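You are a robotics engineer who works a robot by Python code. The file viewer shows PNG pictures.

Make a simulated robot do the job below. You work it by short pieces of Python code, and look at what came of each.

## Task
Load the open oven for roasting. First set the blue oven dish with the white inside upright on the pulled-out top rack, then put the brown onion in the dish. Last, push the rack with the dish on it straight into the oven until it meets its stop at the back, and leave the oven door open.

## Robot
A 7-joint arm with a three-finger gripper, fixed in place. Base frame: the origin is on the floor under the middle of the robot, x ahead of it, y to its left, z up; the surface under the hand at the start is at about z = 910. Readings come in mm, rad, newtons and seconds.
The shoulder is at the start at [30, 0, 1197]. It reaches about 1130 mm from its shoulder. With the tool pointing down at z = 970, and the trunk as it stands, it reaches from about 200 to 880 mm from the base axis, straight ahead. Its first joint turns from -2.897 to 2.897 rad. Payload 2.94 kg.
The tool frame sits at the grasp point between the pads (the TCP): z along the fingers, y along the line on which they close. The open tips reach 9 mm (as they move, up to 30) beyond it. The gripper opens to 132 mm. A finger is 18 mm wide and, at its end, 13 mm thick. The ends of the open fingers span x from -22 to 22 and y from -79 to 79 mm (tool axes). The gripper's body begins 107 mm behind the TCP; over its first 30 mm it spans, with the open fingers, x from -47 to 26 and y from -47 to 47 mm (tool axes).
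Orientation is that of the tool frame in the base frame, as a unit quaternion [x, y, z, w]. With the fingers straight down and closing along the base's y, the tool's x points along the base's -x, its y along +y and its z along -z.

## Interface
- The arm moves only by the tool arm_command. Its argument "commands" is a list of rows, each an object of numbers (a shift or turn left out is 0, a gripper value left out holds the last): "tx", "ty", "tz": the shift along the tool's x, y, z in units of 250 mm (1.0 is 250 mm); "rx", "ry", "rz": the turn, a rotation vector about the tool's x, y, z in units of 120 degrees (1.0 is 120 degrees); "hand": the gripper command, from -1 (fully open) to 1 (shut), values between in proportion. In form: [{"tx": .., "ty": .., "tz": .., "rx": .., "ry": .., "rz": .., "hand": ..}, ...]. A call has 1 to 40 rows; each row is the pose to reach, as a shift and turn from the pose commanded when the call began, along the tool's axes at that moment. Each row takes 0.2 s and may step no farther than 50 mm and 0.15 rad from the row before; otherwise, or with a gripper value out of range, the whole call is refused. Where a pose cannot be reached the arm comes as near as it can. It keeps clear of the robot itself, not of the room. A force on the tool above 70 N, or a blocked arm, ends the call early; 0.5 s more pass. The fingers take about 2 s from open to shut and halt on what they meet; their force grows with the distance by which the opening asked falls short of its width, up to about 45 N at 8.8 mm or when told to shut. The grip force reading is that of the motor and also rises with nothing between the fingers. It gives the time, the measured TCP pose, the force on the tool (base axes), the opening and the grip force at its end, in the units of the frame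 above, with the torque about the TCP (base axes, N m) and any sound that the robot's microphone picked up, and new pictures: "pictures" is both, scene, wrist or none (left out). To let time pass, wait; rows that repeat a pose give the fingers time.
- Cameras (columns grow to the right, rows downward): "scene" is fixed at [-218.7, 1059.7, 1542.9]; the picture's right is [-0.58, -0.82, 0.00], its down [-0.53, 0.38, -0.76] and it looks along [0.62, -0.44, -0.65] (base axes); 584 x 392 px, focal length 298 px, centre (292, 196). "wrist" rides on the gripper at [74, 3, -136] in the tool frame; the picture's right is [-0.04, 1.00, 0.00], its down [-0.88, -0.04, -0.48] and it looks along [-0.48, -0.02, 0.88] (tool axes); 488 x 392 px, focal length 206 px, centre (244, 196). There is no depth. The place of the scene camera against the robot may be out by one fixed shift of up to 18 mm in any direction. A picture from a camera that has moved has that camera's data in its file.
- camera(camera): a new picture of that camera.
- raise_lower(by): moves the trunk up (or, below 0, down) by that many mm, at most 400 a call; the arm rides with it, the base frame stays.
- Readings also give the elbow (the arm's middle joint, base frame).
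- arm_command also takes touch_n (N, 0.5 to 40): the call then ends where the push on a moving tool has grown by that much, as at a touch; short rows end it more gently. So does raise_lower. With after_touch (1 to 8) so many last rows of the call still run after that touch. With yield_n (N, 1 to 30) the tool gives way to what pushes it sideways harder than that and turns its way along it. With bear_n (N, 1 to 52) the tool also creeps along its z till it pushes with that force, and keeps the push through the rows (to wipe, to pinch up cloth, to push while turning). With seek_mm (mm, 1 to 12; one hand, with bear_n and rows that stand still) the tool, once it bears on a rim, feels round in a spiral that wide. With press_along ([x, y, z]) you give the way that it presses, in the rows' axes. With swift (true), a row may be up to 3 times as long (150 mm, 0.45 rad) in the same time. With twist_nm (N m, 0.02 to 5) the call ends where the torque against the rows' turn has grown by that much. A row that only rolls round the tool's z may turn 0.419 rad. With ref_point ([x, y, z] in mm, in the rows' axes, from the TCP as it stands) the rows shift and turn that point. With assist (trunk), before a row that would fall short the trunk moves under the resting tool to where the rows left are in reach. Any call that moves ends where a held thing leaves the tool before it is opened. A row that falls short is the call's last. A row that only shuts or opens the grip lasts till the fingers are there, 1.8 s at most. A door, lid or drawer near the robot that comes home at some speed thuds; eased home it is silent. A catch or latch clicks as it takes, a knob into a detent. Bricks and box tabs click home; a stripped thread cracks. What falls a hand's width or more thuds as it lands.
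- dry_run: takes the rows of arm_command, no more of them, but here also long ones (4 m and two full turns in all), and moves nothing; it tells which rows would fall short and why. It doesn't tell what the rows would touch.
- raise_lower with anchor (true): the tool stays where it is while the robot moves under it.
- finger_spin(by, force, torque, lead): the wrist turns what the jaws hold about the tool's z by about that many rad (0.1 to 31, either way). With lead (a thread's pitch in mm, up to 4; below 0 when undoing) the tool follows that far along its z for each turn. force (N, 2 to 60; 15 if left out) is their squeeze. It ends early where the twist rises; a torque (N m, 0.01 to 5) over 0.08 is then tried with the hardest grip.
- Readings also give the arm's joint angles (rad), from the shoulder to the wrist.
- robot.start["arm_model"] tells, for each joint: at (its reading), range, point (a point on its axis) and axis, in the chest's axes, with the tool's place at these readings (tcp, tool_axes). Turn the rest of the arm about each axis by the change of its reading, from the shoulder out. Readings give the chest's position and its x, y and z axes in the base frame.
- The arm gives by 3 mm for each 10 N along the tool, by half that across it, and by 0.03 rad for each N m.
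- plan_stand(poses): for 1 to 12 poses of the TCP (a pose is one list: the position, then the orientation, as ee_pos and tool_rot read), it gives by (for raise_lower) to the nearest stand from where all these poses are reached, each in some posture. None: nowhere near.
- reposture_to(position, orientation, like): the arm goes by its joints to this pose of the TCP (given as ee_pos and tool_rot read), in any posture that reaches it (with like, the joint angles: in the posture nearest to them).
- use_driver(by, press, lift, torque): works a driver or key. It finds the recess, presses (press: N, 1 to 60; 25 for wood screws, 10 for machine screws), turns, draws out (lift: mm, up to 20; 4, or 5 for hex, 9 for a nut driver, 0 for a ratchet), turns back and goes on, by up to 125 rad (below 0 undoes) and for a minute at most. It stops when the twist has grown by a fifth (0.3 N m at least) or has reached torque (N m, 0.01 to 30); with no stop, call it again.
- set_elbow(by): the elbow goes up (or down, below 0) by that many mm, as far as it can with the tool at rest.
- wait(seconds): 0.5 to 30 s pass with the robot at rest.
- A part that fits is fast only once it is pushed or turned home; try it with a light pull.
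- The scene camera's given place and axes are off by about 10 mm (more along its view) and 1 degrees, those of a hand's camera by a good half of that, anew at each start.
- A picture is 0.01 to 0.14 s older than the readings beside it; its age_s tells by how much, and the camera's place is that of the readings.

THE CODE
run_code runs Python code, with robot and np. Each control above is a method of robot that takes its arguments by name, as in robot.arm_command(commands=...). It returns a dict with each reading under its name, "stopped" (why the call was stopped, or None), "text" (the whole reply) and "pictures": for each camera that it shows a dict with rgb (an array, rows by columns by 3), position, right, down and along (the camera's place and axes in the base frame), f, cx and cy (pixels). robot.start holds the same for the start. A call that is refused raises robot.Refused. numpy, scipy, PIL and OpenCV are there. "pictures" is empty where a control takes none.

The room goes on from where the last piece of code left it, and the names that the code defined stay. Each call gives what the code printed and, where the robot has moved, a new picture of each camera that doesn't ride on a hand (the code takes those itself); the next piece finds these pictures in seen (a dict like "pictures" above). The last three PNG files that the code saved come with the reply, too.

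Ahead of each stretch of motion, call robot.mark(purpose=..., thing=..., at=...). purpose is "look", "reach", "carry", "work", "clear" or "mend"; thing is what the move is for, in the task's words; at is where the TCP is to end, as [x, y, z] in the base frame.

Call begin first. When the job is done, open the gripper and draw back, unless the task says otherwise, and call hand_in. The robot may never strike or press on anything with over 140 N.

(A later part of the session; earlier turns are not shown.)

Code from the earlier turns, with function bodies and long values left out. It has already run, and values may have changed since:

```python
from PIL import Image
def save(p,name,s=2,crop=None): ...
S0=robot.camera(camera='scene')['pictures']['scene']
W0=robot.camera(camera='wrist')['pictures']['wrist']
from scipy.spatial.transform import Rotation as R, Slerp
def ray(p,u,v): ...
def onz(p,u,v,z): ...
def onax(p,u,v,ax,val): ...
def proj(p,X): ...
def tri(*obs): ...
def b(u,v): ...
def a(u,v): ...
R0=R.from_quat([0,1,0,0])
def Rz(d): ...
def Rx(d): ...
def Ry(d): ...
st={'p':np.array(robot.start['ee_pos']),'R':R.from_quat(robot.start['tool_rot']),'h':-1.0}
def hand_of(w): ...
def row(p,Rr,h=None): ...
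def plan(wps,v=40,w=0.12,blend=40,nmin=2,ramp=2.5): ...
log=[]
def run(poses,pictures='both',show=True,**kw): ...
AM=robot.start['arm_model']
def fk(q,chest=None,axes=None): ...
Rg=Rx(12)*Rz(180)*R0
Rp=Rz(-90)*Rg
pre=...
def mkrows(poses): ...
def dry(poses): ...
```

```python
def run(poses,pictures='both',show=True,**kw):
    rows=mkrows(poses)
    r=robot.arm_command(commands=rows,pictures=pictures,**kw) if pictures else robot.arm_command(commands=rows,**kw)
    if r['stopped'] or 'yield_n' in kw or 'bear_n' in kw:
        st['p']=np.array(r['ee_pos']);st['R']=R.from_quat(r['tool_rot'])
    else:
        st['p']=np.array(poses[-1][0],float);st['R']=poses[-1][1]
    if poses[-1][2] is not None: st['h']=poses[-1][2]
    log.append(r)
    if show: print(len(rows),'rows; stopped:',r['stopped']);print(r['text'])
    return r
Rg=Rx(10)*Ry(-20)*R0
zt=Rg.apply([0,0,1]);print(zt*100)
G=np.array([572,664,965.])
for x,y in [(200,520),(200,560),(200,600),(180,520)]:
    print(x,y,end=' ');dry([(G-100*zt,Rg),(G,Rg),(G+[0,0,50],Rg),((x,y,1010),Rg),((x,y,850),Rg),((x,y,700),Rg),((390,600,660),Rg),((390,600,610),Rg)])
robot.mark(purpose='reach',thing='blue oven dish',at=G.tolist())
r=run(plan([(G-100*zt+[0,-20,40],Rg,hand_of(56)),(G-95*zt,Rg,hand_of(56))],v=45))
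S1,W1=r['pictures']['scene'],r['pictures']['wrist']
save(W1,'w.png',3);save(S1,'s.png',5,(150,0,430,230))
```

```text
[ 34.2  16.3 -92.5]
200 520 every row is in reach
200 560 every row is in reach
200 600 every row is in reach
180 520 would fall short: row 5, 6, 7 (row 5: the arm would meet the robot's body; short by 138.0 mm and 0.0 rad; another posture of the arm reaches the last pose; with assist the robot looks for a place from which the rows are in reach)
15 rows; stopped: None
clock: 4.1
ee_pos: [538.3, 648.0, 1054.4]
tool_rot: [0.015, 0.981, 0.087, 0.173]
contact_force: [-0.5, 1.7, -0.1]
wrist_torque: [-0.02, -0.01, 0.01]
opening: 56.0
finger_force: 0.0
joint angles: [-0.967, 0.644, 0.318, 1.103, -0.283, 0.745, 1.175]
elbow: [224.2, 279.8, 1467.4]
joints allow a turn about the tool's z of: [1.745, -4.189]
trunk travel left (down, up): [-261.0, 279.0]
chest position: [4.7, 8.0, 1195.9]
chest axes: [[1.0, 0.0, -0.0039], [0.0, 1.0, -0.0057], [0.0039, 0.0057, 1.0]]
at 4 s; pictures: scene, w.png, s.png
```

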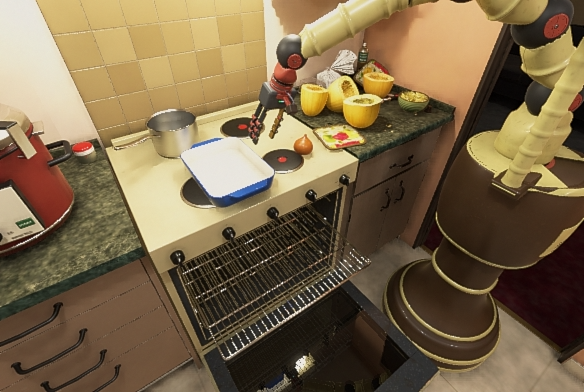

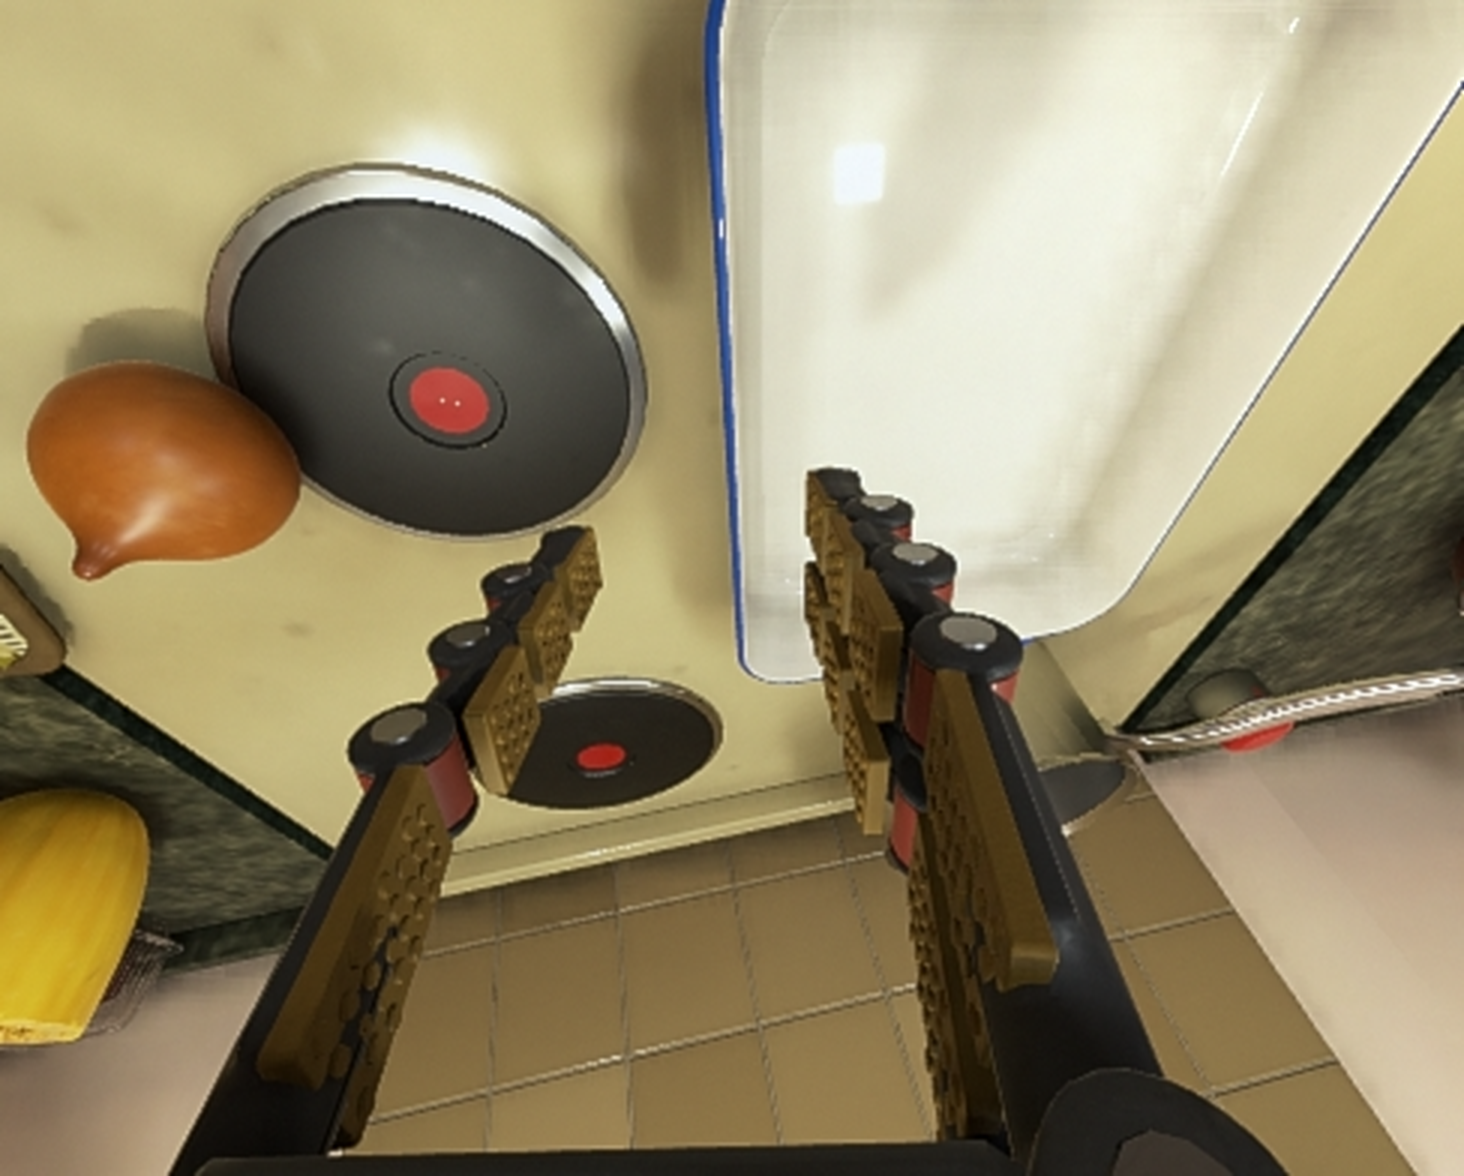

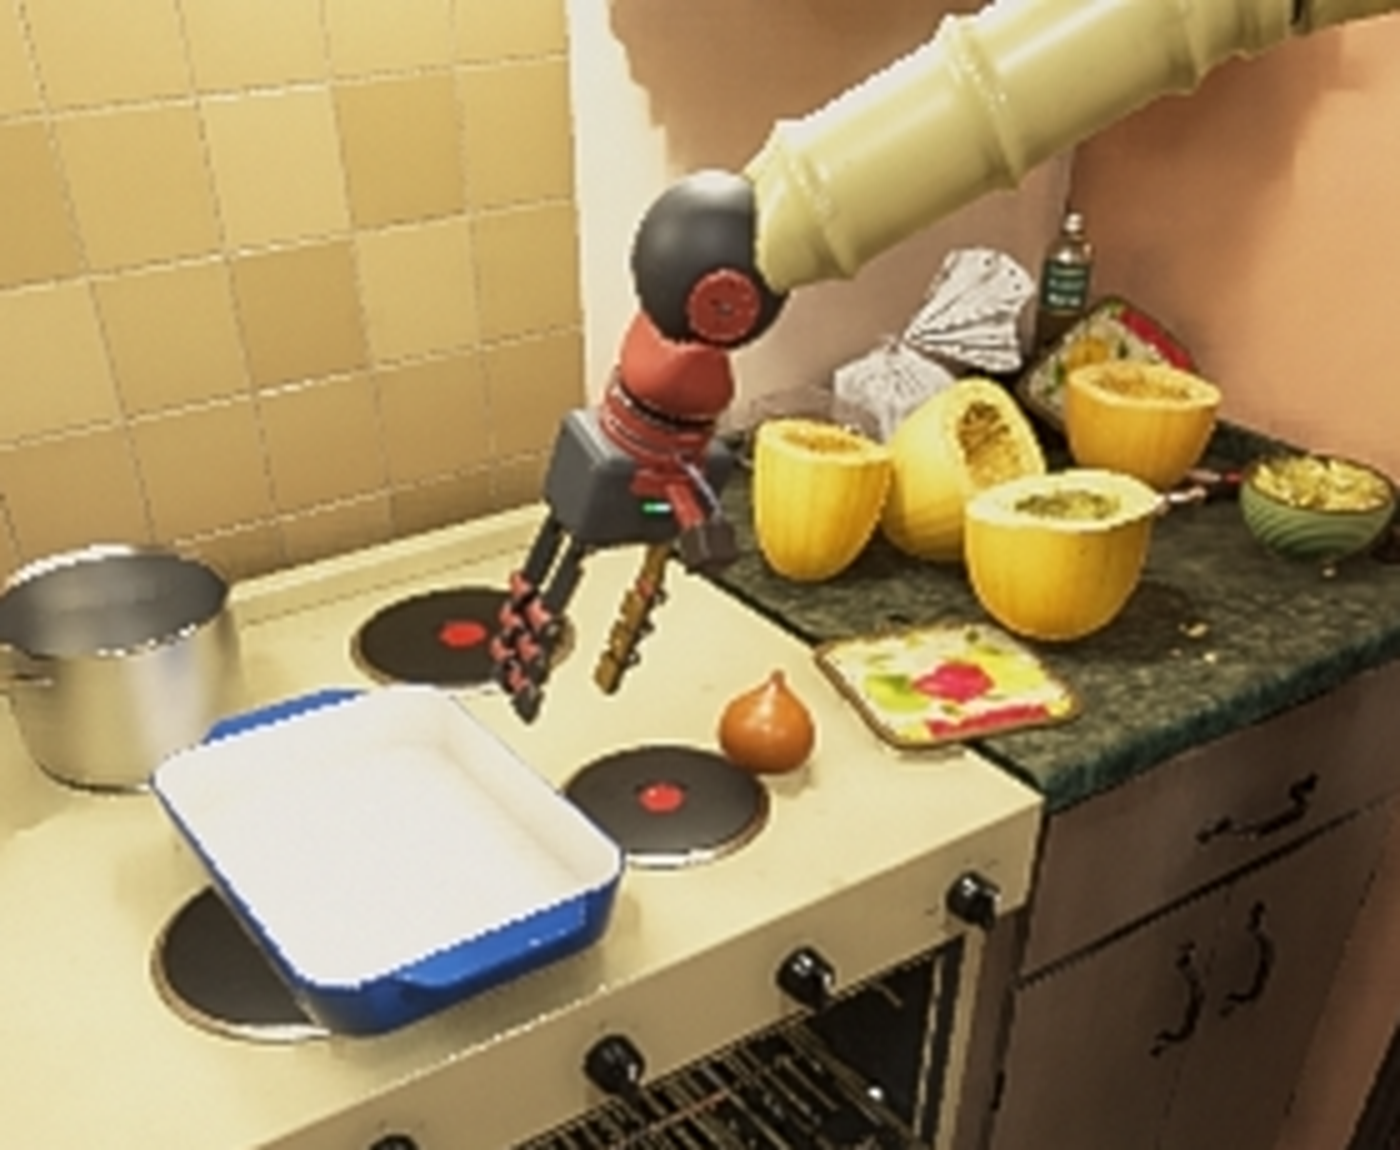

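```python
for z in (970,975,980,985,990):
    print(z,[onz(W1,q[0]/3,q[1]/3,z) for q in [(720,40),(726,300),(745,660),(790,683),(1030,642),(1130,592),(1300,325),(1464,85)]])
print('dot',tri((W0,1222/3,279/3),(W1,450/3,400/3)),tri((S0,847/3,479/3),(W1,450/3,400/3)))
print('dot2',tri((S0,728/3,381/3),(W1,602/3,757/3)))
print('tip',tri((W0,1122/3,297/3),(W1,86/3,574/3),(S0,917/3,403/3)))
def tool(p,r):
    Rr=R.from_quat(r['tool_rot']).inv();q=dict(p)
    q['position']=Rr.apply(p['position']-np.array(r['ee_pos']))
    for k in('right','down','along'): q[k]=Rr.apply(p[k])
    return q
T1=tool(W1,r)
print('single',[onax(T1,u/3,v/3,0,9) for u,v in [(592,528),(575,575),(562,590),(540,635),(522,650),(487,710),(430,770),(300,1070)]])
print('pair',[onax(T1,u/3,v/3,0,22) for u,v in [(808,472),(830,510),(850,560),(880,630),(945,675),(1015,960)]])
print('blue outer',[onz(W1,704/3,50/3,z) for z in (925,935,950,980)])
for z in (912,920,925,930): print(z,onz(W0,400+330/8,1165/8,z),onz(W0,400+700/8,250/8,z))
for z in (970,975,980,985): print(z,onz(W0,400+440/8,1260/8,z),onz(W0,400+700/8,680/8,z),onz(W0,400+600/8,1337/8,z))
for z in (912,920,925,930): print(z,onz(S0,*a(490,695),z),onz(S0,*a(830,555),z),onz(S0,*a(400,680),z))
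```

```text
970 [array([443.9, 666.1, 970. ]), array([503.5, 664.7, 970. ]), array([694.4, 666.1, 970. ]), array([725.5, 691.9, 970. ]), array([729.8, 841.9, 970. ]), array([696.4, 891.8, 970. ]), array([539.7, 887. , 970. ]), array([467.5, 888.9, 970. ])]
975 [array([443.3, 665.2, 975. ]), array([501.3, 663.9, 975. ]), array([687.1, 665.2, 975. ]), array([717.4, 690.4, 975. ]), array([721.6, 836.3, 975. ]), array([689.1, 884.9, 975. ]), array([536.5, 880.3, 975. ]), array([466.3, 882.1, 975. ])]
980 [array([442.7, 664.4, 980. ]), array([499.1, 663. , 980. ]), array([679.9, 664.4, 980. ]), array([709.3, 688.8, 980. ]), array([713.4, 830.8, 980. ]), array([681.7, 878. , 980. ]), array([533.4, 873.5, 980. ]), array([465. , 875.3, 980. ])]
985 [array([442.1, 663.5, 985. ]), array([496.9, 662.2, 985. ]), array([672.6, 663.5, 985. ]), array([701.2, 687.3, 985. ]), array([705.2, 825.2, 985. ]), array([674.4, 871.2, 985. ]), array([530.2, 866.8, 985. ]), array([463.8, 868.5, 985. ])]
990 [array([441.5, 662.6, 990. ]), array([494.7, 661.4, 990. ]), array([665.3, 662.6, 990. ]), array([693.1, 685.7, 990. ]), array([696.9, 819.7, 990. ]), array([667.1, 864.3, 990. ]), array([527. , 860.1, 990. ]), array([462.6, 861.8, 990. ])]
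dot (array([555.7, 559.3, 916.6]), [2.6, 2.6]) (array([543.9, 564.3, 933.9]), [0.5, 0.5])
dot2 (array([860.6, 559.3, 924.2]), [3.0, 3.0])
tip (array([560.2, 449. , 989.1]), [1.5, 4.4, 3.7])
single [array([  9. , -37.7,  20.8]), array([  9. , -36. ,  -7.9]), array([  9. , -37.3, -15.2]), array([  9. , -37.1, -34. ]), array([  9. , -39.2, -39.2]), array([  9. , -39.7, -57. ]), array([  9. , -43.5, -70.5]), array([   9. ,  -39. , -108.8])]
pair [array([22. , 22.3, 22.7]), array([22. , 24.3, -5.5]), array([ 22. ,  24.5, -31.7]), array([ 22. ,  25. , -56.7]), array([ 22. ,  31.4, -68.8]), array([  22. ,   25.4, -107.8])]
blue outer [array([451.2, 669. , 925. ]), array([449.9, 667.5, 935. ]), array([448. , 665.2, 950. ]), array([444.1, 660.7, 980. ])]
912 [680.9 688.2 912. ] [454.  685.6 912. ]
920 [678.5 680.6 920. ] [455.2 678.1 920. ]
925 [677.1 675.8 925. ] [455.9 673.4 925. ]
930 [675.6 671.1 930. ] [456.6 668.6 930. ]
970 [692.5 675.6 970. ] [547.1 674.  970. ] [718.  732.4 970. ]
975 [690.7 670.4 975. ] [546.9 668.8 975. ] [715.9 726.5 975. ]
980 [688.9 665.2 980. ] [546.7 663.6 980. ] [713.8 720.7 980. ]
985 [687.1 660.  985. ] [546.5 658.4 985. ] [711.7 714.9 985. ]
912 [454.4 835.5 912. ] [451.1 682.1 912. ] [482.7 860.5 912. ]
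920 [445.9 838.3 920. ] [442.6 686.9 920. ] [473.8 863.  920. ]
925 [440.6 840.1 925. ] [437.3 689.9 925. ] [468.2 864.6 925. ]
930 [435.2 841.8 930. ] [431.9 692.9 930. ] [462.7 866.2 930. ]
at 4 s; pictures: none, as the robot has not moved
```

```python
import cv2
def overlay(p,pts,name,s=5,crop=None,lines=()):
    crop=crop or (0,0,p['rgb'].shape[1],p['rgb'].shape[0])
    im=Image.fromarray(p['rgb']).crop(crop);im=np.array(im.resize((im.width*s,im.height*s),Image.LANCZOS))
    f=lambda X: tuple(int(round(x)) for x in (proj(p,X)-crop[:2])*s)
    for X in pts: cv2.circle(im,f(X),4,(0,255,0),-1)
    for L in lines:
        for A,B in zip(L[:-1],L[1:]): cv2.line(im,f(A),f(B),(255,0,255),1)
    Image.fromarray(im).save(name)
Rm=R.from_quat(r['tool_rot']);pm=np.array(r['ee_pos'])
overlay(S1,[pm+Rm.apply(v) for v in [(0,-28,23),(13,34,23),(-13,34,23),(0,0,-268),(74,3,-136),(0,0,0)]],'a.png',10,(225,25,325,160))
T0=tool(W0,robot.start)
print([onax(T0,u/3,v/3,0,9) for u,v in [(418,568),(345,620)]],[onax(T0,u/3,v/3,0,22) for u,v in [(992,492),(1050,535)]])
print([onax(T0,u/3,v/3,0,-9) for u,v in [(438,632),(378,690)]],[onax(T0,u/3,v/3,0,-22) for u,v in [(962,655),(1005,712)]])
print([onax(T1,u/3,v/3,0,-9) for u,v in [(602,585),(583,628)]],[onax(T1,u/3,v/3,0,-22) for u,v in [(805,612),(868,830)]])
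```

```text
[array([  9. , -75.3,   1.5]), array([  9. , -80.1, -22.8])] [array([22. , 64.8,  4.4]), array([ 22. ,  66.9, -21.2])]
[array([ -9. , -74.7,   0.3]), array([ -9. , -78.2, -23.8])] [array([-22. ,  62.4,   0.5]), array([-22. ,  64.8, -22.8])]
[array([ -9. , -37.5,  20.8]), array([ -9. , -38. ,  -2.7])] [array([-22. ,  22.2,  23.1]), array([-22. ,  25.7, -57.6])]
at 4 s; pictures: a.png
```

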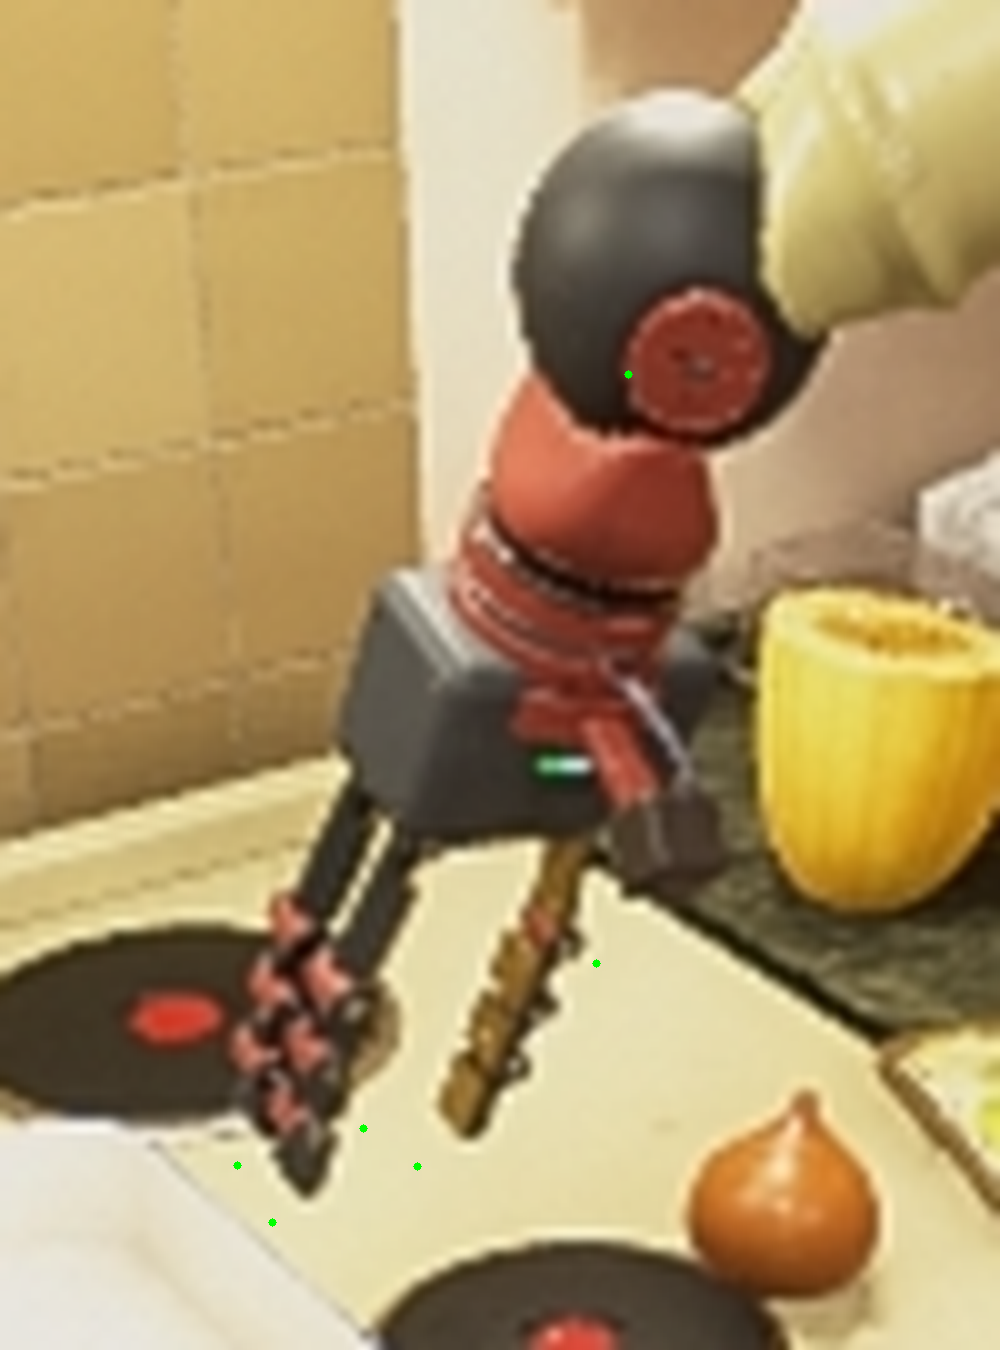

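```python
from scipy.optimize import least_squares
r1=r
def cS(p,x):
    q=dict(p);Rr=R.from_rotvec(x[3:6]);q['position']=p['position']+x[:3]
    for k in('right','down','along'): q[k]=Rr.apply(p[k])
    return q
def cW(p,x,rd):
    Rt=R.from_quat(rd['tool_rot']);return cS(p,np.r_[Rt.apply(x[:3]),Rt.apply(x[3:6])])
views={'S':(S0,None),'W0':(W0,robot.start),'W1':(W1,r1)}
tracks={'dot':[('S',*a(939,315)),('W0',400+55/8,742/8),('W1',450/3,400/3)],
'dot2':[('S',*a(620,53)),('W1',602/3,757/3)],
'tip':[('S',*a(1124,118)),('W0',1122/3,297/3),('W1',86/3,574/3)],
'corner':[('S',1075/3,479/3),('W0',908/3,32/3)],
'back':[('S',806/3,312/3),('W0',861/3,762/3)],
'jar':[('S',248/3,442/3),('W1',1255/3,732/3)]}
del tracks['jar']
# points fixed to the tool: (view, reading, tool xyz as fn of (half, tipz), uv)
fing=[('W1',r1,lambda h,t:(9,-h,t),(592/3,528/3),1),('W1',r1,lambda h,t:(-9,-h,t),(602/3,585/3),1),('W1',r1,lambda h,t:(22,h,t),(808/3,472/3),1),('W1',r1,lambda h,t:(-22,h,t),(805/3,612/3),1),
('S',r1,lambda h,t:(9,-h,t),(225+46.8,25+113.8),.7),('S',r1,lambda h,t:(22,h+2,t),(225+30.8,25+119.7),.7),('S',r1,lambda h,t:(0,0,-205),(225+56.8,25+57.5),2)]
extra=[]
def cam(n,x):
    p,rd=views[n];return cS(p,x[:6]) if rd is None else cW(p,x[6:12],rd)
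def ba():
    names=list(tracks)
    X0=np.r_[np.zeros(12),29,23,np.concatenate([tri(*[(views[n][0],u,v) for n,u,v in tracks[k]])[0] for k in names])]
    def res(x):
        o=list(x[:3]/10)+list(x[3:6]/0.012)+list(x[6:9]/4)+list(x[9:12]/0.007)+[(x[12]-28.5)/1.5,(x[13]-25)/4]
        C={n:cam(n,x) for n in views}
        for i,k in enumerate(names):
            for n,u,v in tracks[k]: o+=list((proj(C[n],x[14+3*i:17+3*i])-(u,v))/0.6)
        for n,rd,f,uv,s in fing: o+=list((proj(C[n],np.array(rd['ee_pos'])+R.from_quat(rd['tool_rot']).apply(f(x[12],x[13])))-uv)/s)
        for k in('corner','back'): o.append((x[14+3*names.index(k)+2]-910)/4)
        return np.array(o)
    s=least_squares(res,X0,x_scale='jac');x=s.x
    print('cost',s.cost,'S',x[:3],np.degrees(x[3:6]),'W',x[6:9],np.degrees(x[9:12]),x[12:14])
    for i,k in enumerate(names): print(k,x[14+3*i:17+3*i])
    return x
cal=ba()
Sc=cam('S',cal);W1c=cam('W1',cal);W0c=cam('W0',cal)
for z in (970,975,980):
    print(z,'W1',[onz(W1c,q[0]/3,q[1]/3,z)[:2] for q in [(720,40),(726,300),(745,660),(790,683),(1030,642),(1130,592),(1300,325),(1464,85)]])
    print(z,'S',[onz(Sc,*a(*q),z)[:2] for q in [(128,290),(365,605),(450,618),(865,445),(878,405),(600,150),(520,135),(160,245),(580,620),(810,520),(220,200),(400,143)]])
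    print(z,'W0',onz(W0c,400+440/8,1260/8,z),onz(W0c,400+700/8,680/8,z),onz(W0c,400+600/8,1337/8,z))
for z in (540,560,580): print(z,onz(Sc,*b(448,1145),z),onz(Sc,*b(1335,552),z),onz(Sc,*b(355,945),z),onz(Sc,*b(1190,440),z),onz(Sc,*b(1050,292),z),onz(Sc,*b(278,768),z))
print(onz(Sc,447/3,757/3,910))
for q in [(165,525),(472,380),(737,258),(965,150),(1165,58)]: print('knob',onax(Sc,*b(*q),0,400))
```

```text
cost 11.119025979410276 S [ -3.9   4.6 -10.1] [-0.2  0.   0.5] W [-1.7  6.6  0.1] [-0.2  0.3 -0.4] [29.6 20.1]
dot [553.6 566.8 919.4]
dot2 [868.5 568.6 917.2]
tip [559.6 459.2 987.3]
corner [405.1 326.2 909.8]
back [1029.9  337.4  907.3]
970 W1 [array([444.7, 673.1]), array([504.7, 672.2]), array([696. , 675.1]), array([726.8, 701.2]), array([730.2, 851.8]), array([696.5, 901.9]), array([539.4, 896.6]), array([466.7, 898.3])]
970 S [array([702.7, 884.6]), array([450.2, 883.6]), array([426.1, 861.3]), array([430. , 682.7]), array([449.8, 664.2]), array([695.2, 663.1]), array([729. , 687.8]), array([730.1, 860.9]), array([398.6, 823.1]), array([401.5, 725. ]), array([751.9, 825.5]), array([753.8, 737.5])]
970 W0 [689.  685.8 970. ] [543.4 683.9 970. ] [714.2 742.9 970. ]
975 W1 [array([444.1, 672.3]), array([502.5, 671.3]), array([688.8, 674.1]), array([718.8, 699.6]), array([722.1, 846.2]), array([689.3, 895. ]), array([536.3, 889.9]), array([465.5, 891.5])]
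975 S [array([694.5, 886.2]), array([444.2, 885.2]), array([420.4, 863.1]), array([424.2, 686.1]), array([443.9, 667.7]), array([687. , 666.7]), array([720.5, 691.1]), array([721.6, 862.7]), array([393.1, 825.3]), array([395.9, 728. ]), array([743.2, 827.6]), array([745.2, 740.4])]
975 W0 [687.3 680.5 975. ] [543.2 678.7 975. ] [712.1 737.  975. ]
980 W1 [array([443.5, 671.4]), array([500.4, 670.5]), array([681.5, 673.2]), array([710.8, 698. ]), array([713.9, 840.7]), array([682. , 888.1]), array([533.2, 883.1]), array([464.4, 884.7])]
980 S [array([686.2, 887.8]), array([438.3, 886.8]), array([414.6, 864.9]), array([418.4, 689.5]), array([437.9, 671.3]), array([678.9, 670.2]), array([712.1, 694.5]), array([713.2, 864.5]), array([387.6, 827.4]), array([390.4, 731. ]), array([734.6, 829.7]), array([736.5, 743.3])]
980 W0 [685.5 675.3 980. ] [543.1 673.5 980. ] [710.1 731.2 980. ]
540 [ 197.4 1024.3  540. ] [201.  368.1 540. ] [ 323.7 1022.4  540. ] [329.8 381.5 540. ] [503.5 368.7 540. ] [ 453.3 1017.7  540. ]
560 [ 188.9 1025.1  560. ] [192.5 382.1 560. ] [ 312.7 1023.2  560. ] [318.7 395.3 560. ] [488.9 382.7 560. ] [ 439.7 1018.7  560. ]
580 [ 180.4 1025.9  580. ] [183.9 396.1 580. ] [ 301.7 1024.1  580. ] [307.6 409.  580. ] [474.3 396.8 580. ] [ 426.  1019.6  580. ]
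[ 398.3 1088.9  910. ]
knob [ 400.  1029.4  842.7]
knob [400.  868.9 844.7]
knob [400.  708.1 844.2]
knob [400.  549.1 846.3]
knob [400.  390.1 845.9]
at 4 s; pictures: none, as the robot has not moved
```

```python
Rg=Rz(0.6)*Rx(13)*Ry(-20)*R0
zt=Rg.apply([0,0,1]);G=np.array([563,676,965.])
robot.mark(purpose='reach',thing='blue oven dish',at=G.tolist())
r=run(plan([(G-50*zt,Rg,hand_of(48)),(G,Rg,hand_of(40))],v=25,blend=20))
S2,W2=r['pictures']['scene'],r['pictures']['wrist'];r2=r
save(W2,'w.png',3)
if not r['stopped'] and np.linalg.norm(r['contact_force'])<5:
    r=run([(G,Rg,hand_of(20)),(G,Rg,1.0),(G,Rg,1.0)])
    S3,W3=r['pictures']['scene'],r['pictures']['wrist'];r3=r
    save(W3,'w2.png',3);save(S3,'s.png',7,(150,50,350,230))
```

```text
7 rows; stopped: None
clock: 5.9
ee_pos: [562.8, 676.2, 968.1]
tool_rot: [0.017, 0.978, 0.113, 0.174]
contact_force: [0.4, 0.5, 0.0]
wrist_torque: [0.01, -0.01, 0.03]
opening: 40.0
finger_force: 0.0
joint angles: [-0.953, 0.799, 0.339, 1.009, -0.269, 0.616, 1.178]
elbow: [252.9, 307.3, 1409.6]
joints allow a turn about the tool's z of: [1.745, -4.189]
trunk travel left (down, up): [-261.0, 279.0]
chest position: [5.1, 8.4, 1195.9]
chest axes: [[1.0, 0.0, -0.0042], [0.0, 1.0, -0.006], [0.0042, 0.006, 1.0]]
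3 rows; stopped: None
clock: 8.1
ee_pos: [561.2, 673.4, 965.3]
tool_rot: [0.015, 0.98, 0.098, 0.172]
contact_force: [1.8, -4.7, -0.4]
mean force: [0.48, -1.58, -0.06]
wrist_torque: [-0.79, 0.05, -0.12]
opening: 4.7
finger_force: 44.2
joint angles: [-0.955, 0.817, 0.326, 0.991, -0.281, 0.656, 1.178]
elbow: [252.8, 314.3, 1402.4]
joints allow a turn about the tool's z of: [1.745, -4.189]
trunk travel left (down, up): [-261.0, 279.0]
chest position: [6.2, 7.1, 1196.2]
chest axes: [[1.0, -0.0001, -0.0048], [0.0001, 1.0, -0.0059], [0.0048, 0.0059, 1.0]]
at 8 s; pictures: scene, w.png, w2.png, s.png
```

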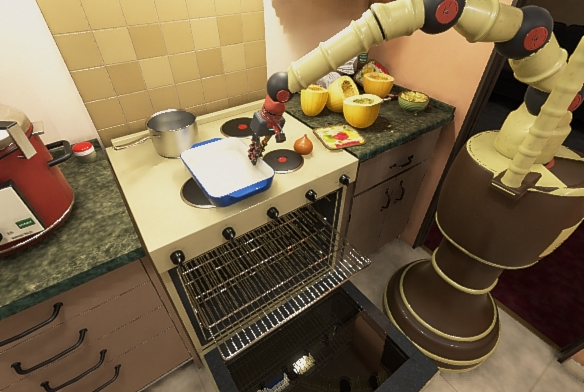

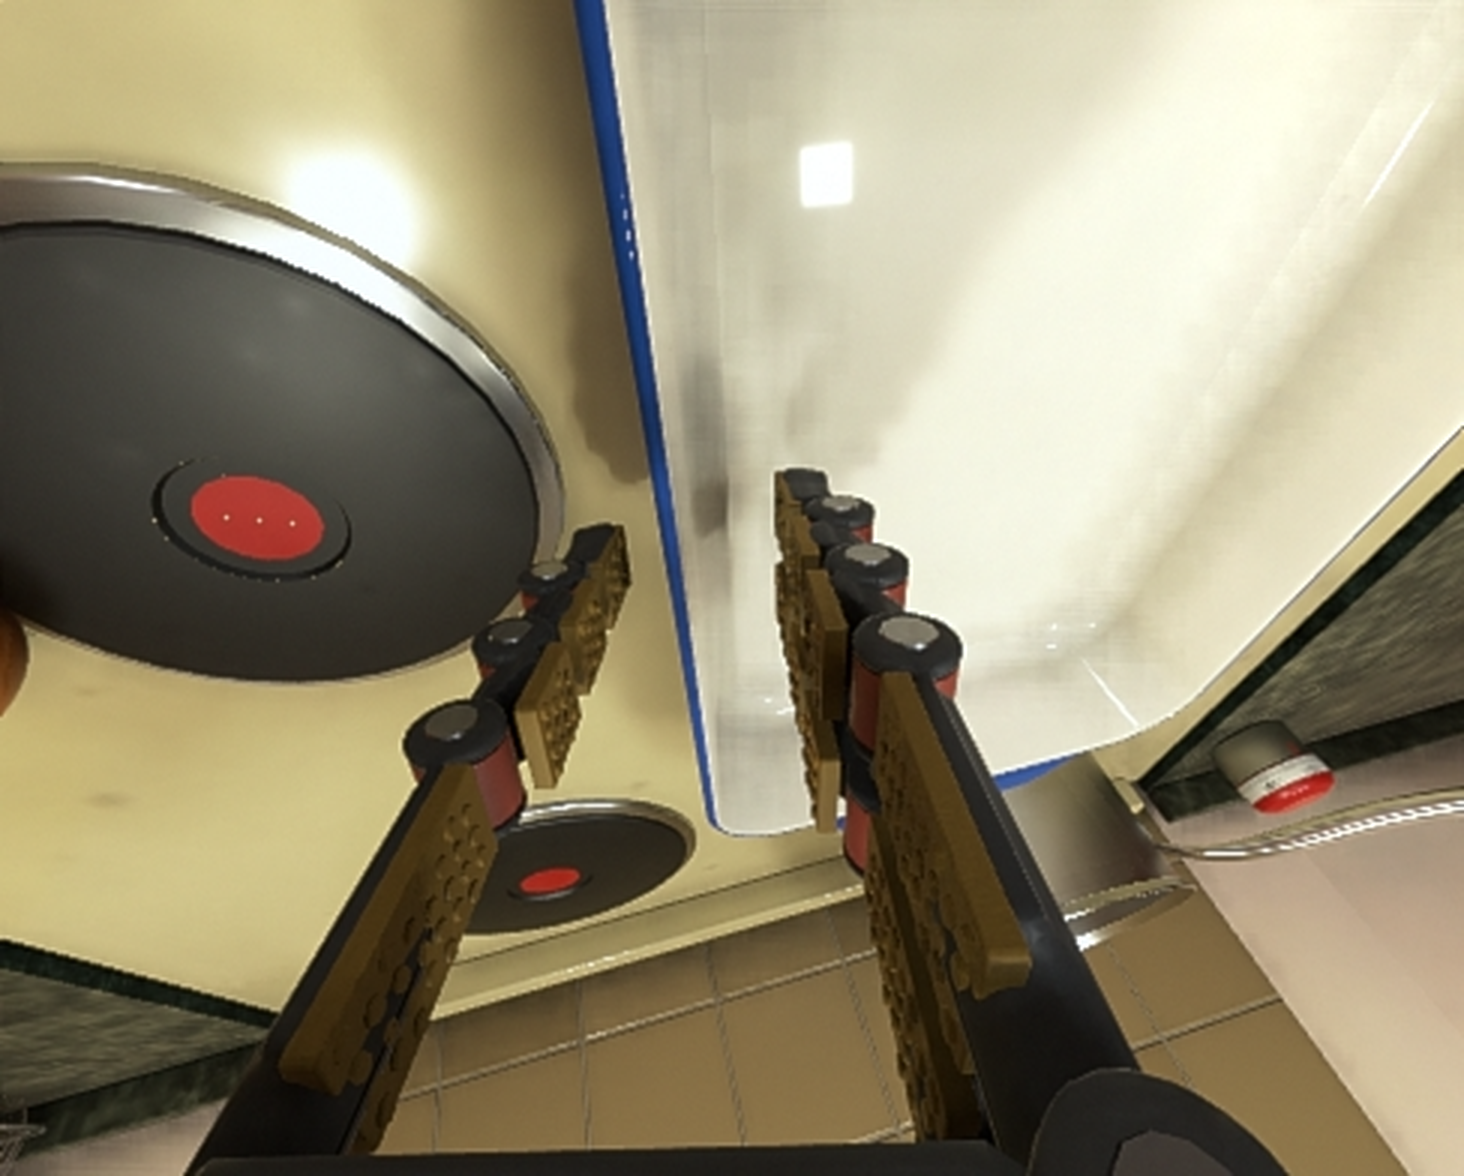

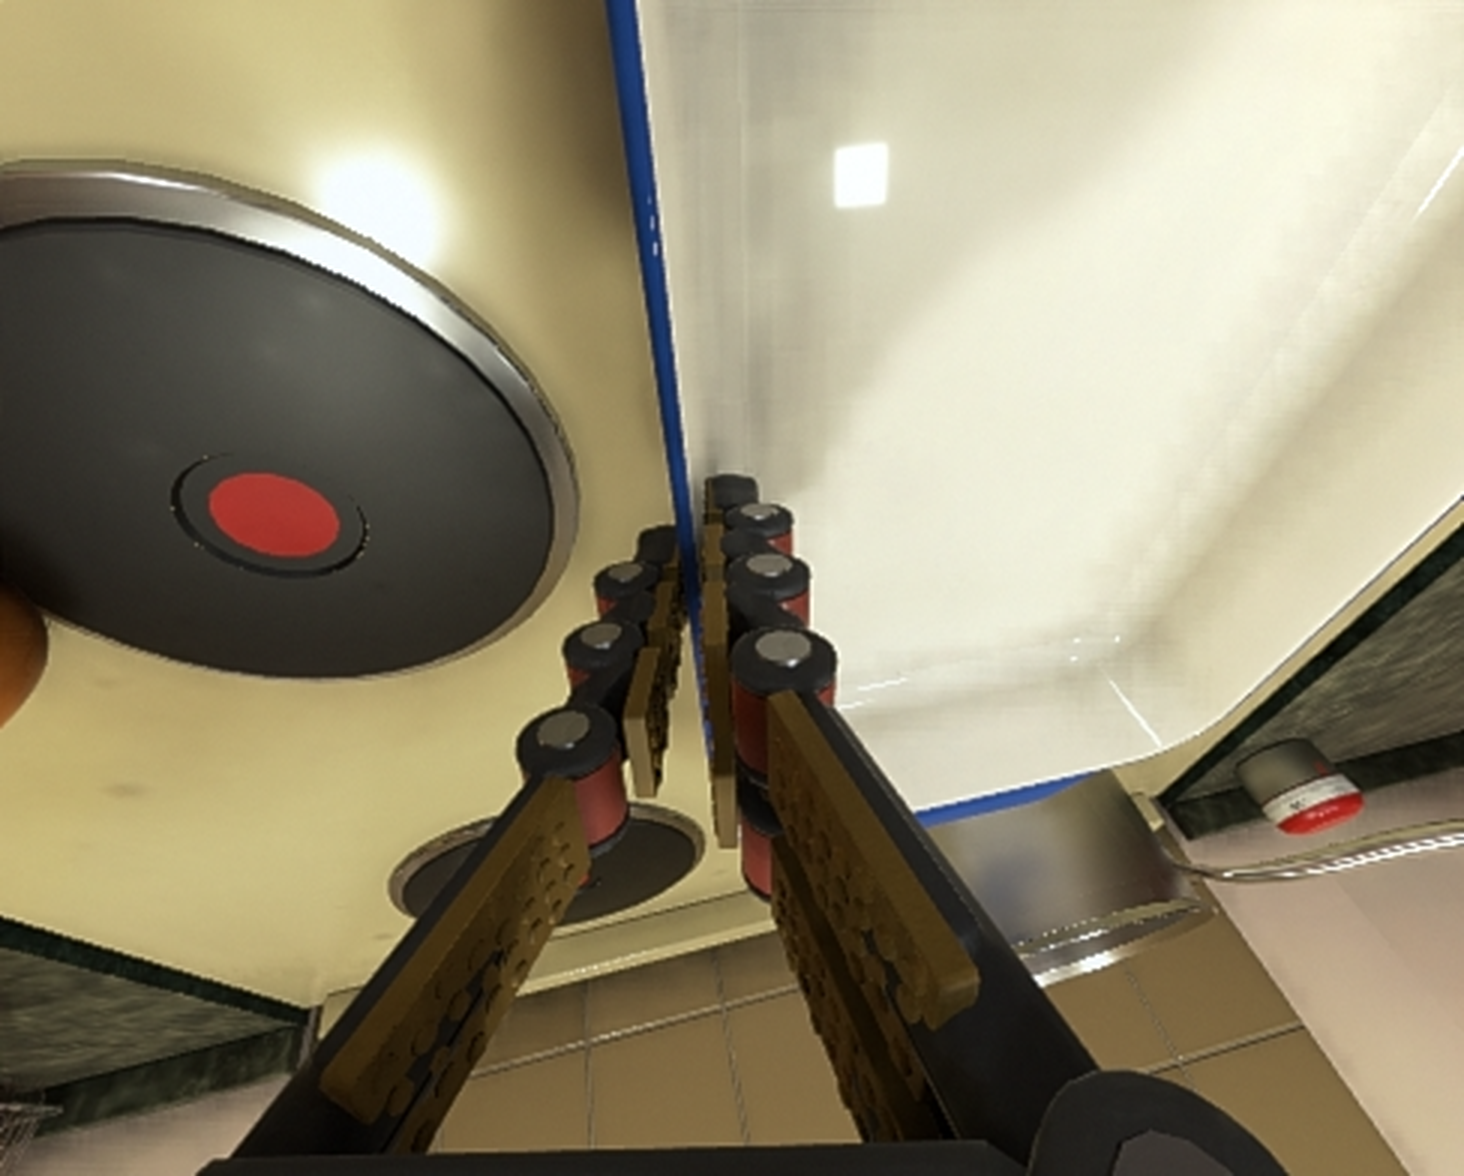

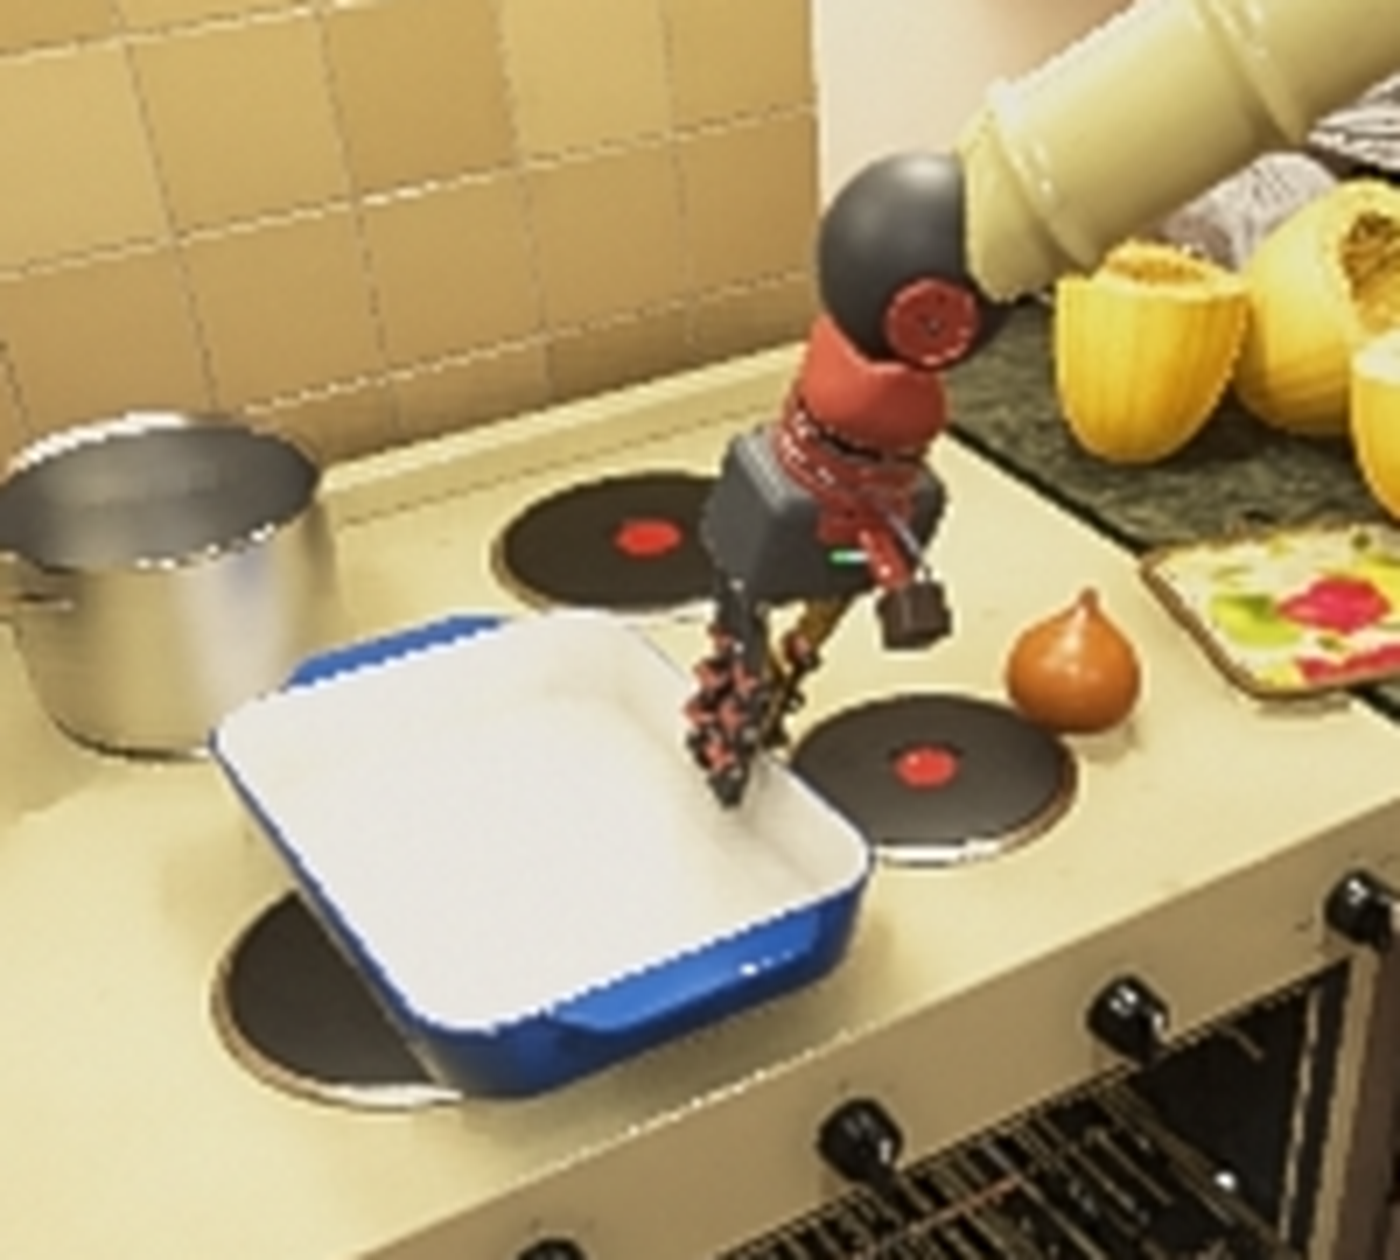

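```python
robot.mark(purpose='carry',thing='blue oven dish',at=[390,600,612])
r=run(plan([(G+[0,0,40],Rg,1.0)],v=14))
S4,W4=r['pictures']['scene'],r['pictures']['wrist'];r4=r
save(W4,'w.png',3);save(S4,'s.png',7,(150,50,350,230))
```

```text
6 rows; stopped: None
clock: 10.2
ee_pos: [563.6, 676.0, 1005.8]
tool_rot: [0.012, 0.979, 0.106, 0.175]
contact_force: [0.3, 0.0, -16.5]
wrist_torque: [-1.62, 0.27, 0.04]
opening: 12.6
finger_force: 44.2
joint angles: [-0.953, 0.754, 0.318, 1.018, -0.26, 0.677, 1.15]
elbow: [240.5, 300.5, 1431.7]
joints allow a turn about the tool's z of: [1.745, -4.014]
trunk travel left (down, up): [-261.0, 279.0]
chest position: [6.8, 9.6, 1195.6]
chest axes: [[1.0, 0.0, -0.0059], [0.0, 1.0, -0.0082], [0.0059, 0.0082, 0.9999]]
at 10 s; pictures: scene, w.png, s.png
```

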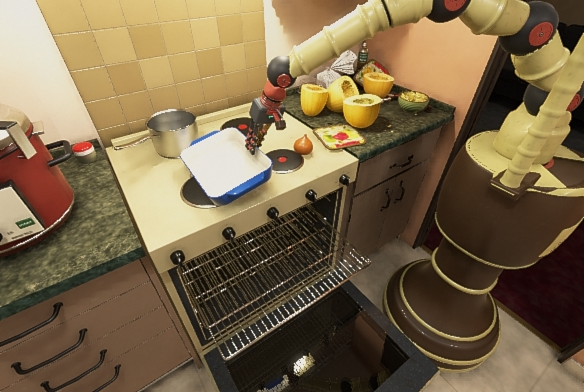

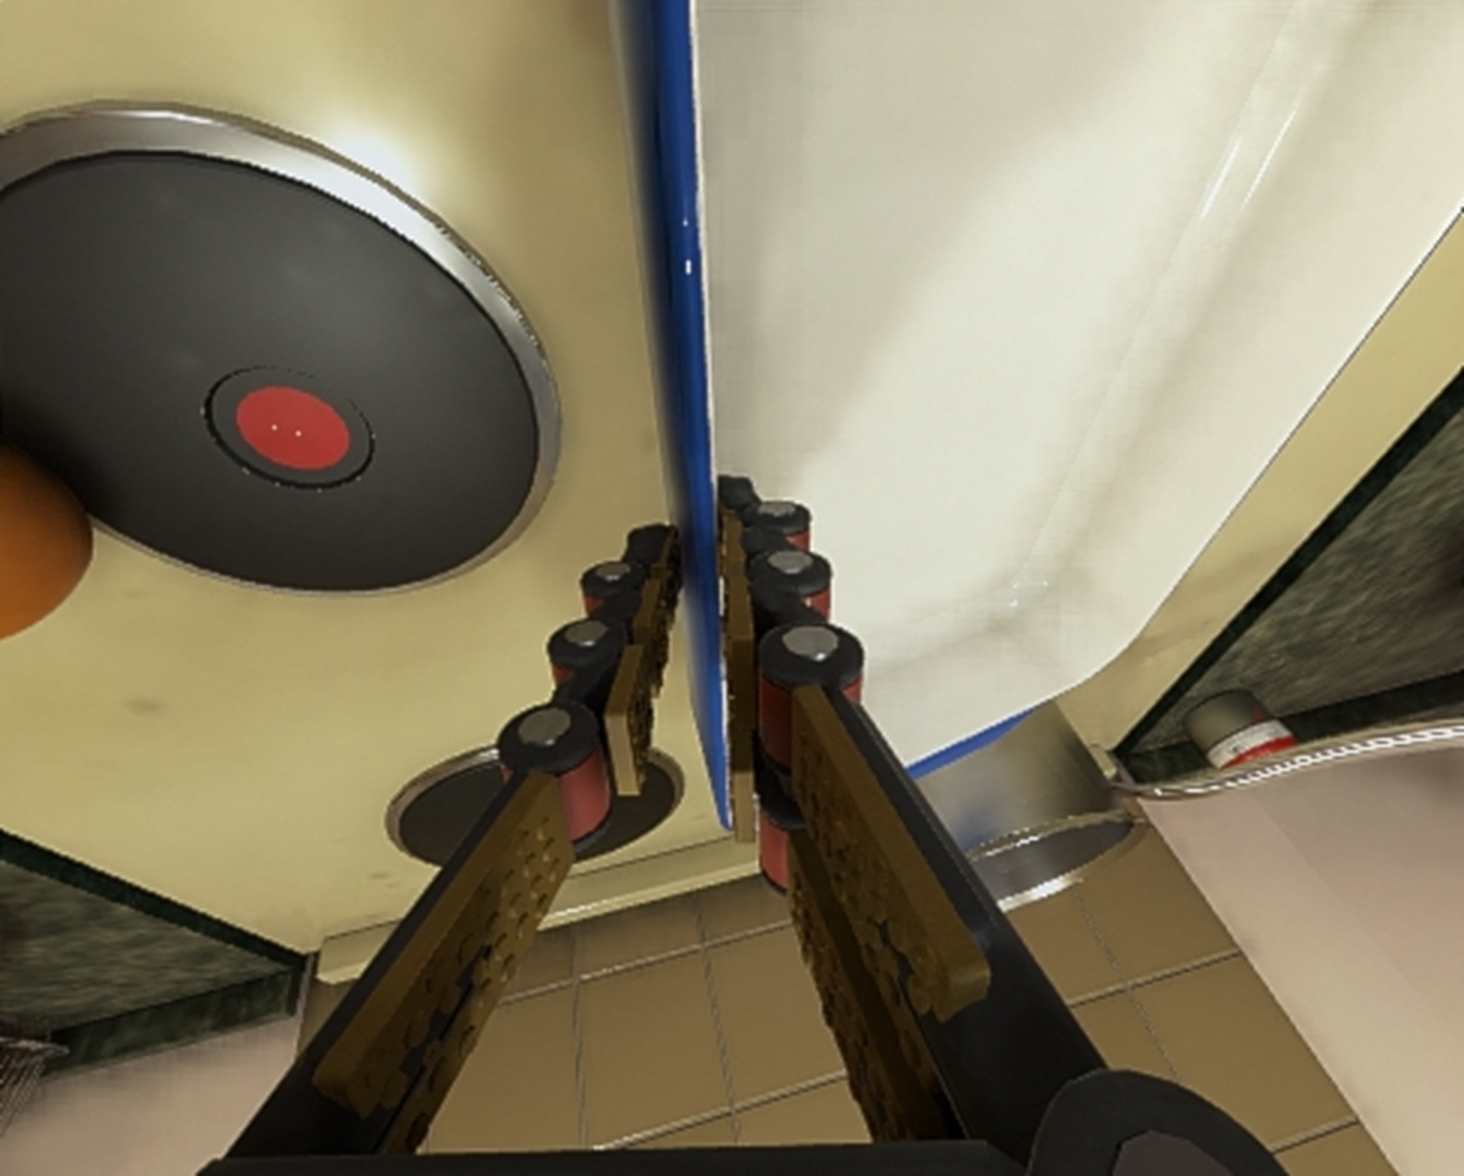

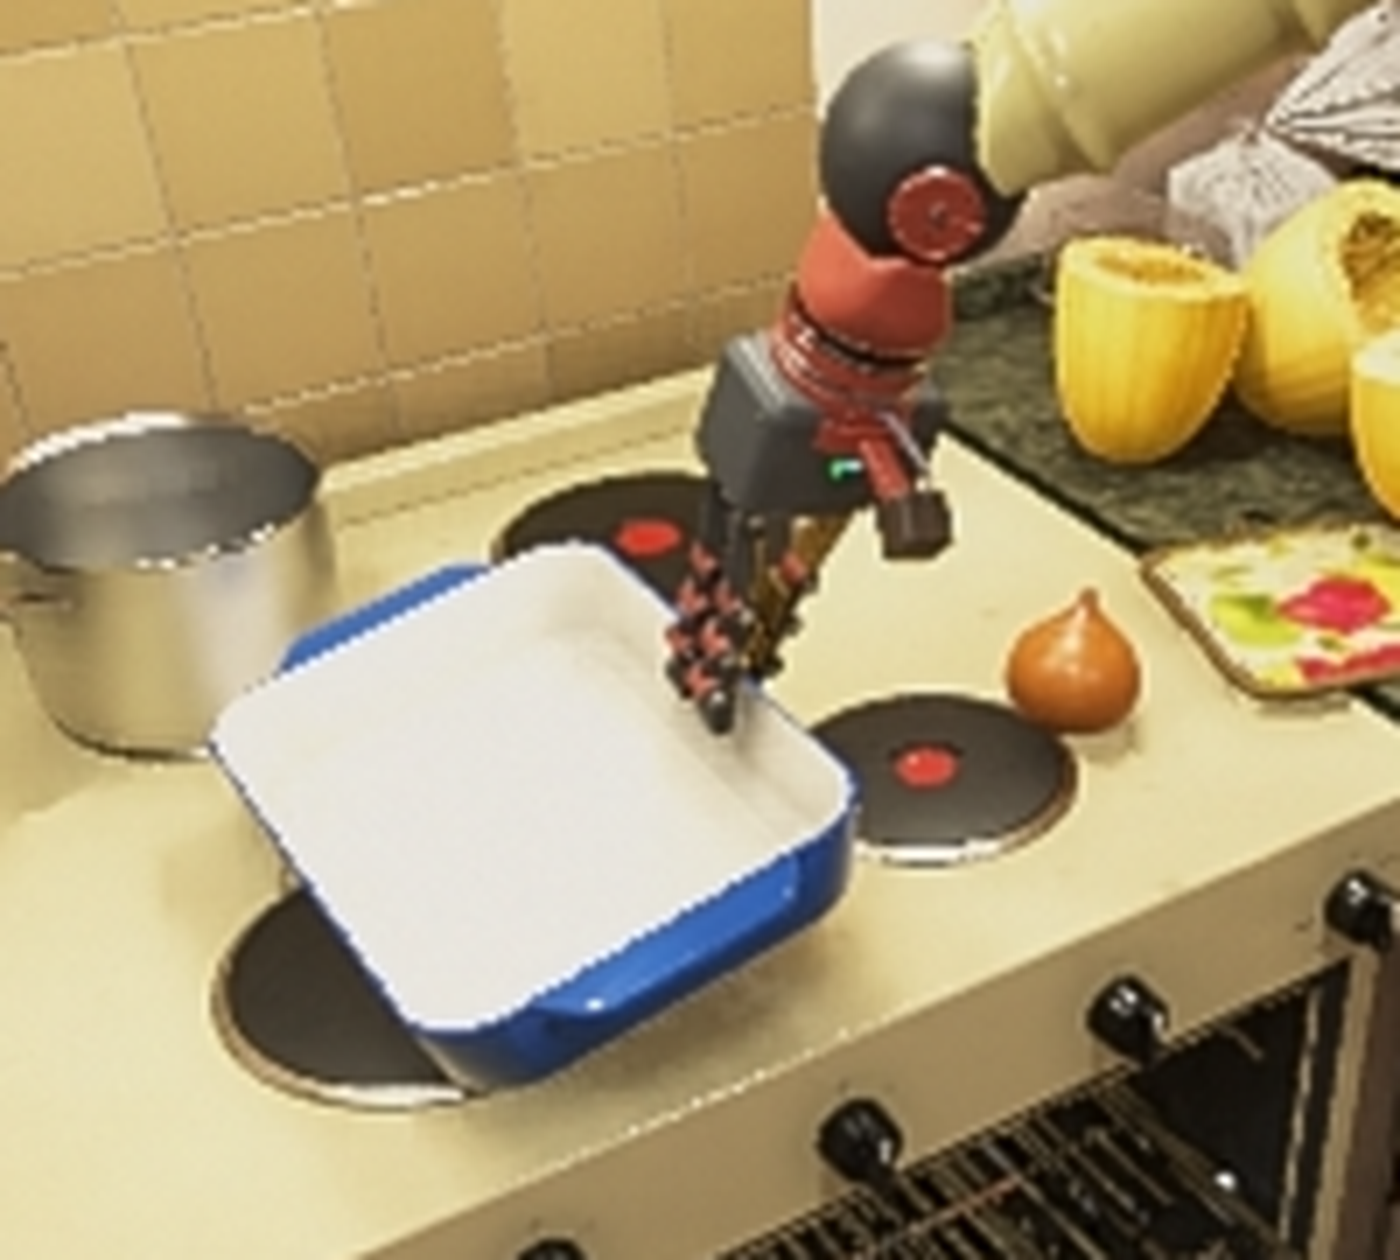

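```python
r=run(plan([(G+[-8,-4,65],Rg,1.0)],v=10)+[(G+[-8,-4,65],Rg,1.0)]*2)
S5,W5=r['pictures']['scene'],r['pictures']['wrist'];r5=r
save(W5,'w.png',3);save(S5,'s.png',7,(150,50,350,230))
```

```text
8 rows; stopped: None
clock: 12.8
ee_pos: [554.3, 673.4, 1032.6]
tool_rot: [0.014, 0.978, 0.113, 0.174]
contact_force: [0.8, 0.4, -16.2]
mean force: [0.04, -0.26, -15.89]
wrist_torque: [-1.37, 0.16, -0.02]
opening: 16.3
finger_force: 44.1
joint angles: [-0.958, 0.702, 0.321, 1.052, -0.25, 0.681, 1.15]
elbow: [233.0, 291.0, 1448.2]
joints allow a turn about the tool's z of: [1.745, -4.014]
trunk travel left (down, up): [-261.0, 279.0]
chest position: [6.6, 9.5, 1195.6]
chest axes: [[1.0, -0.0001, -0.0057], [0.0, 1.0, -0.0081], [0.0057, 0.0081, 1.0]]
at 13 s; pictures: scene, w.png, s.png
```

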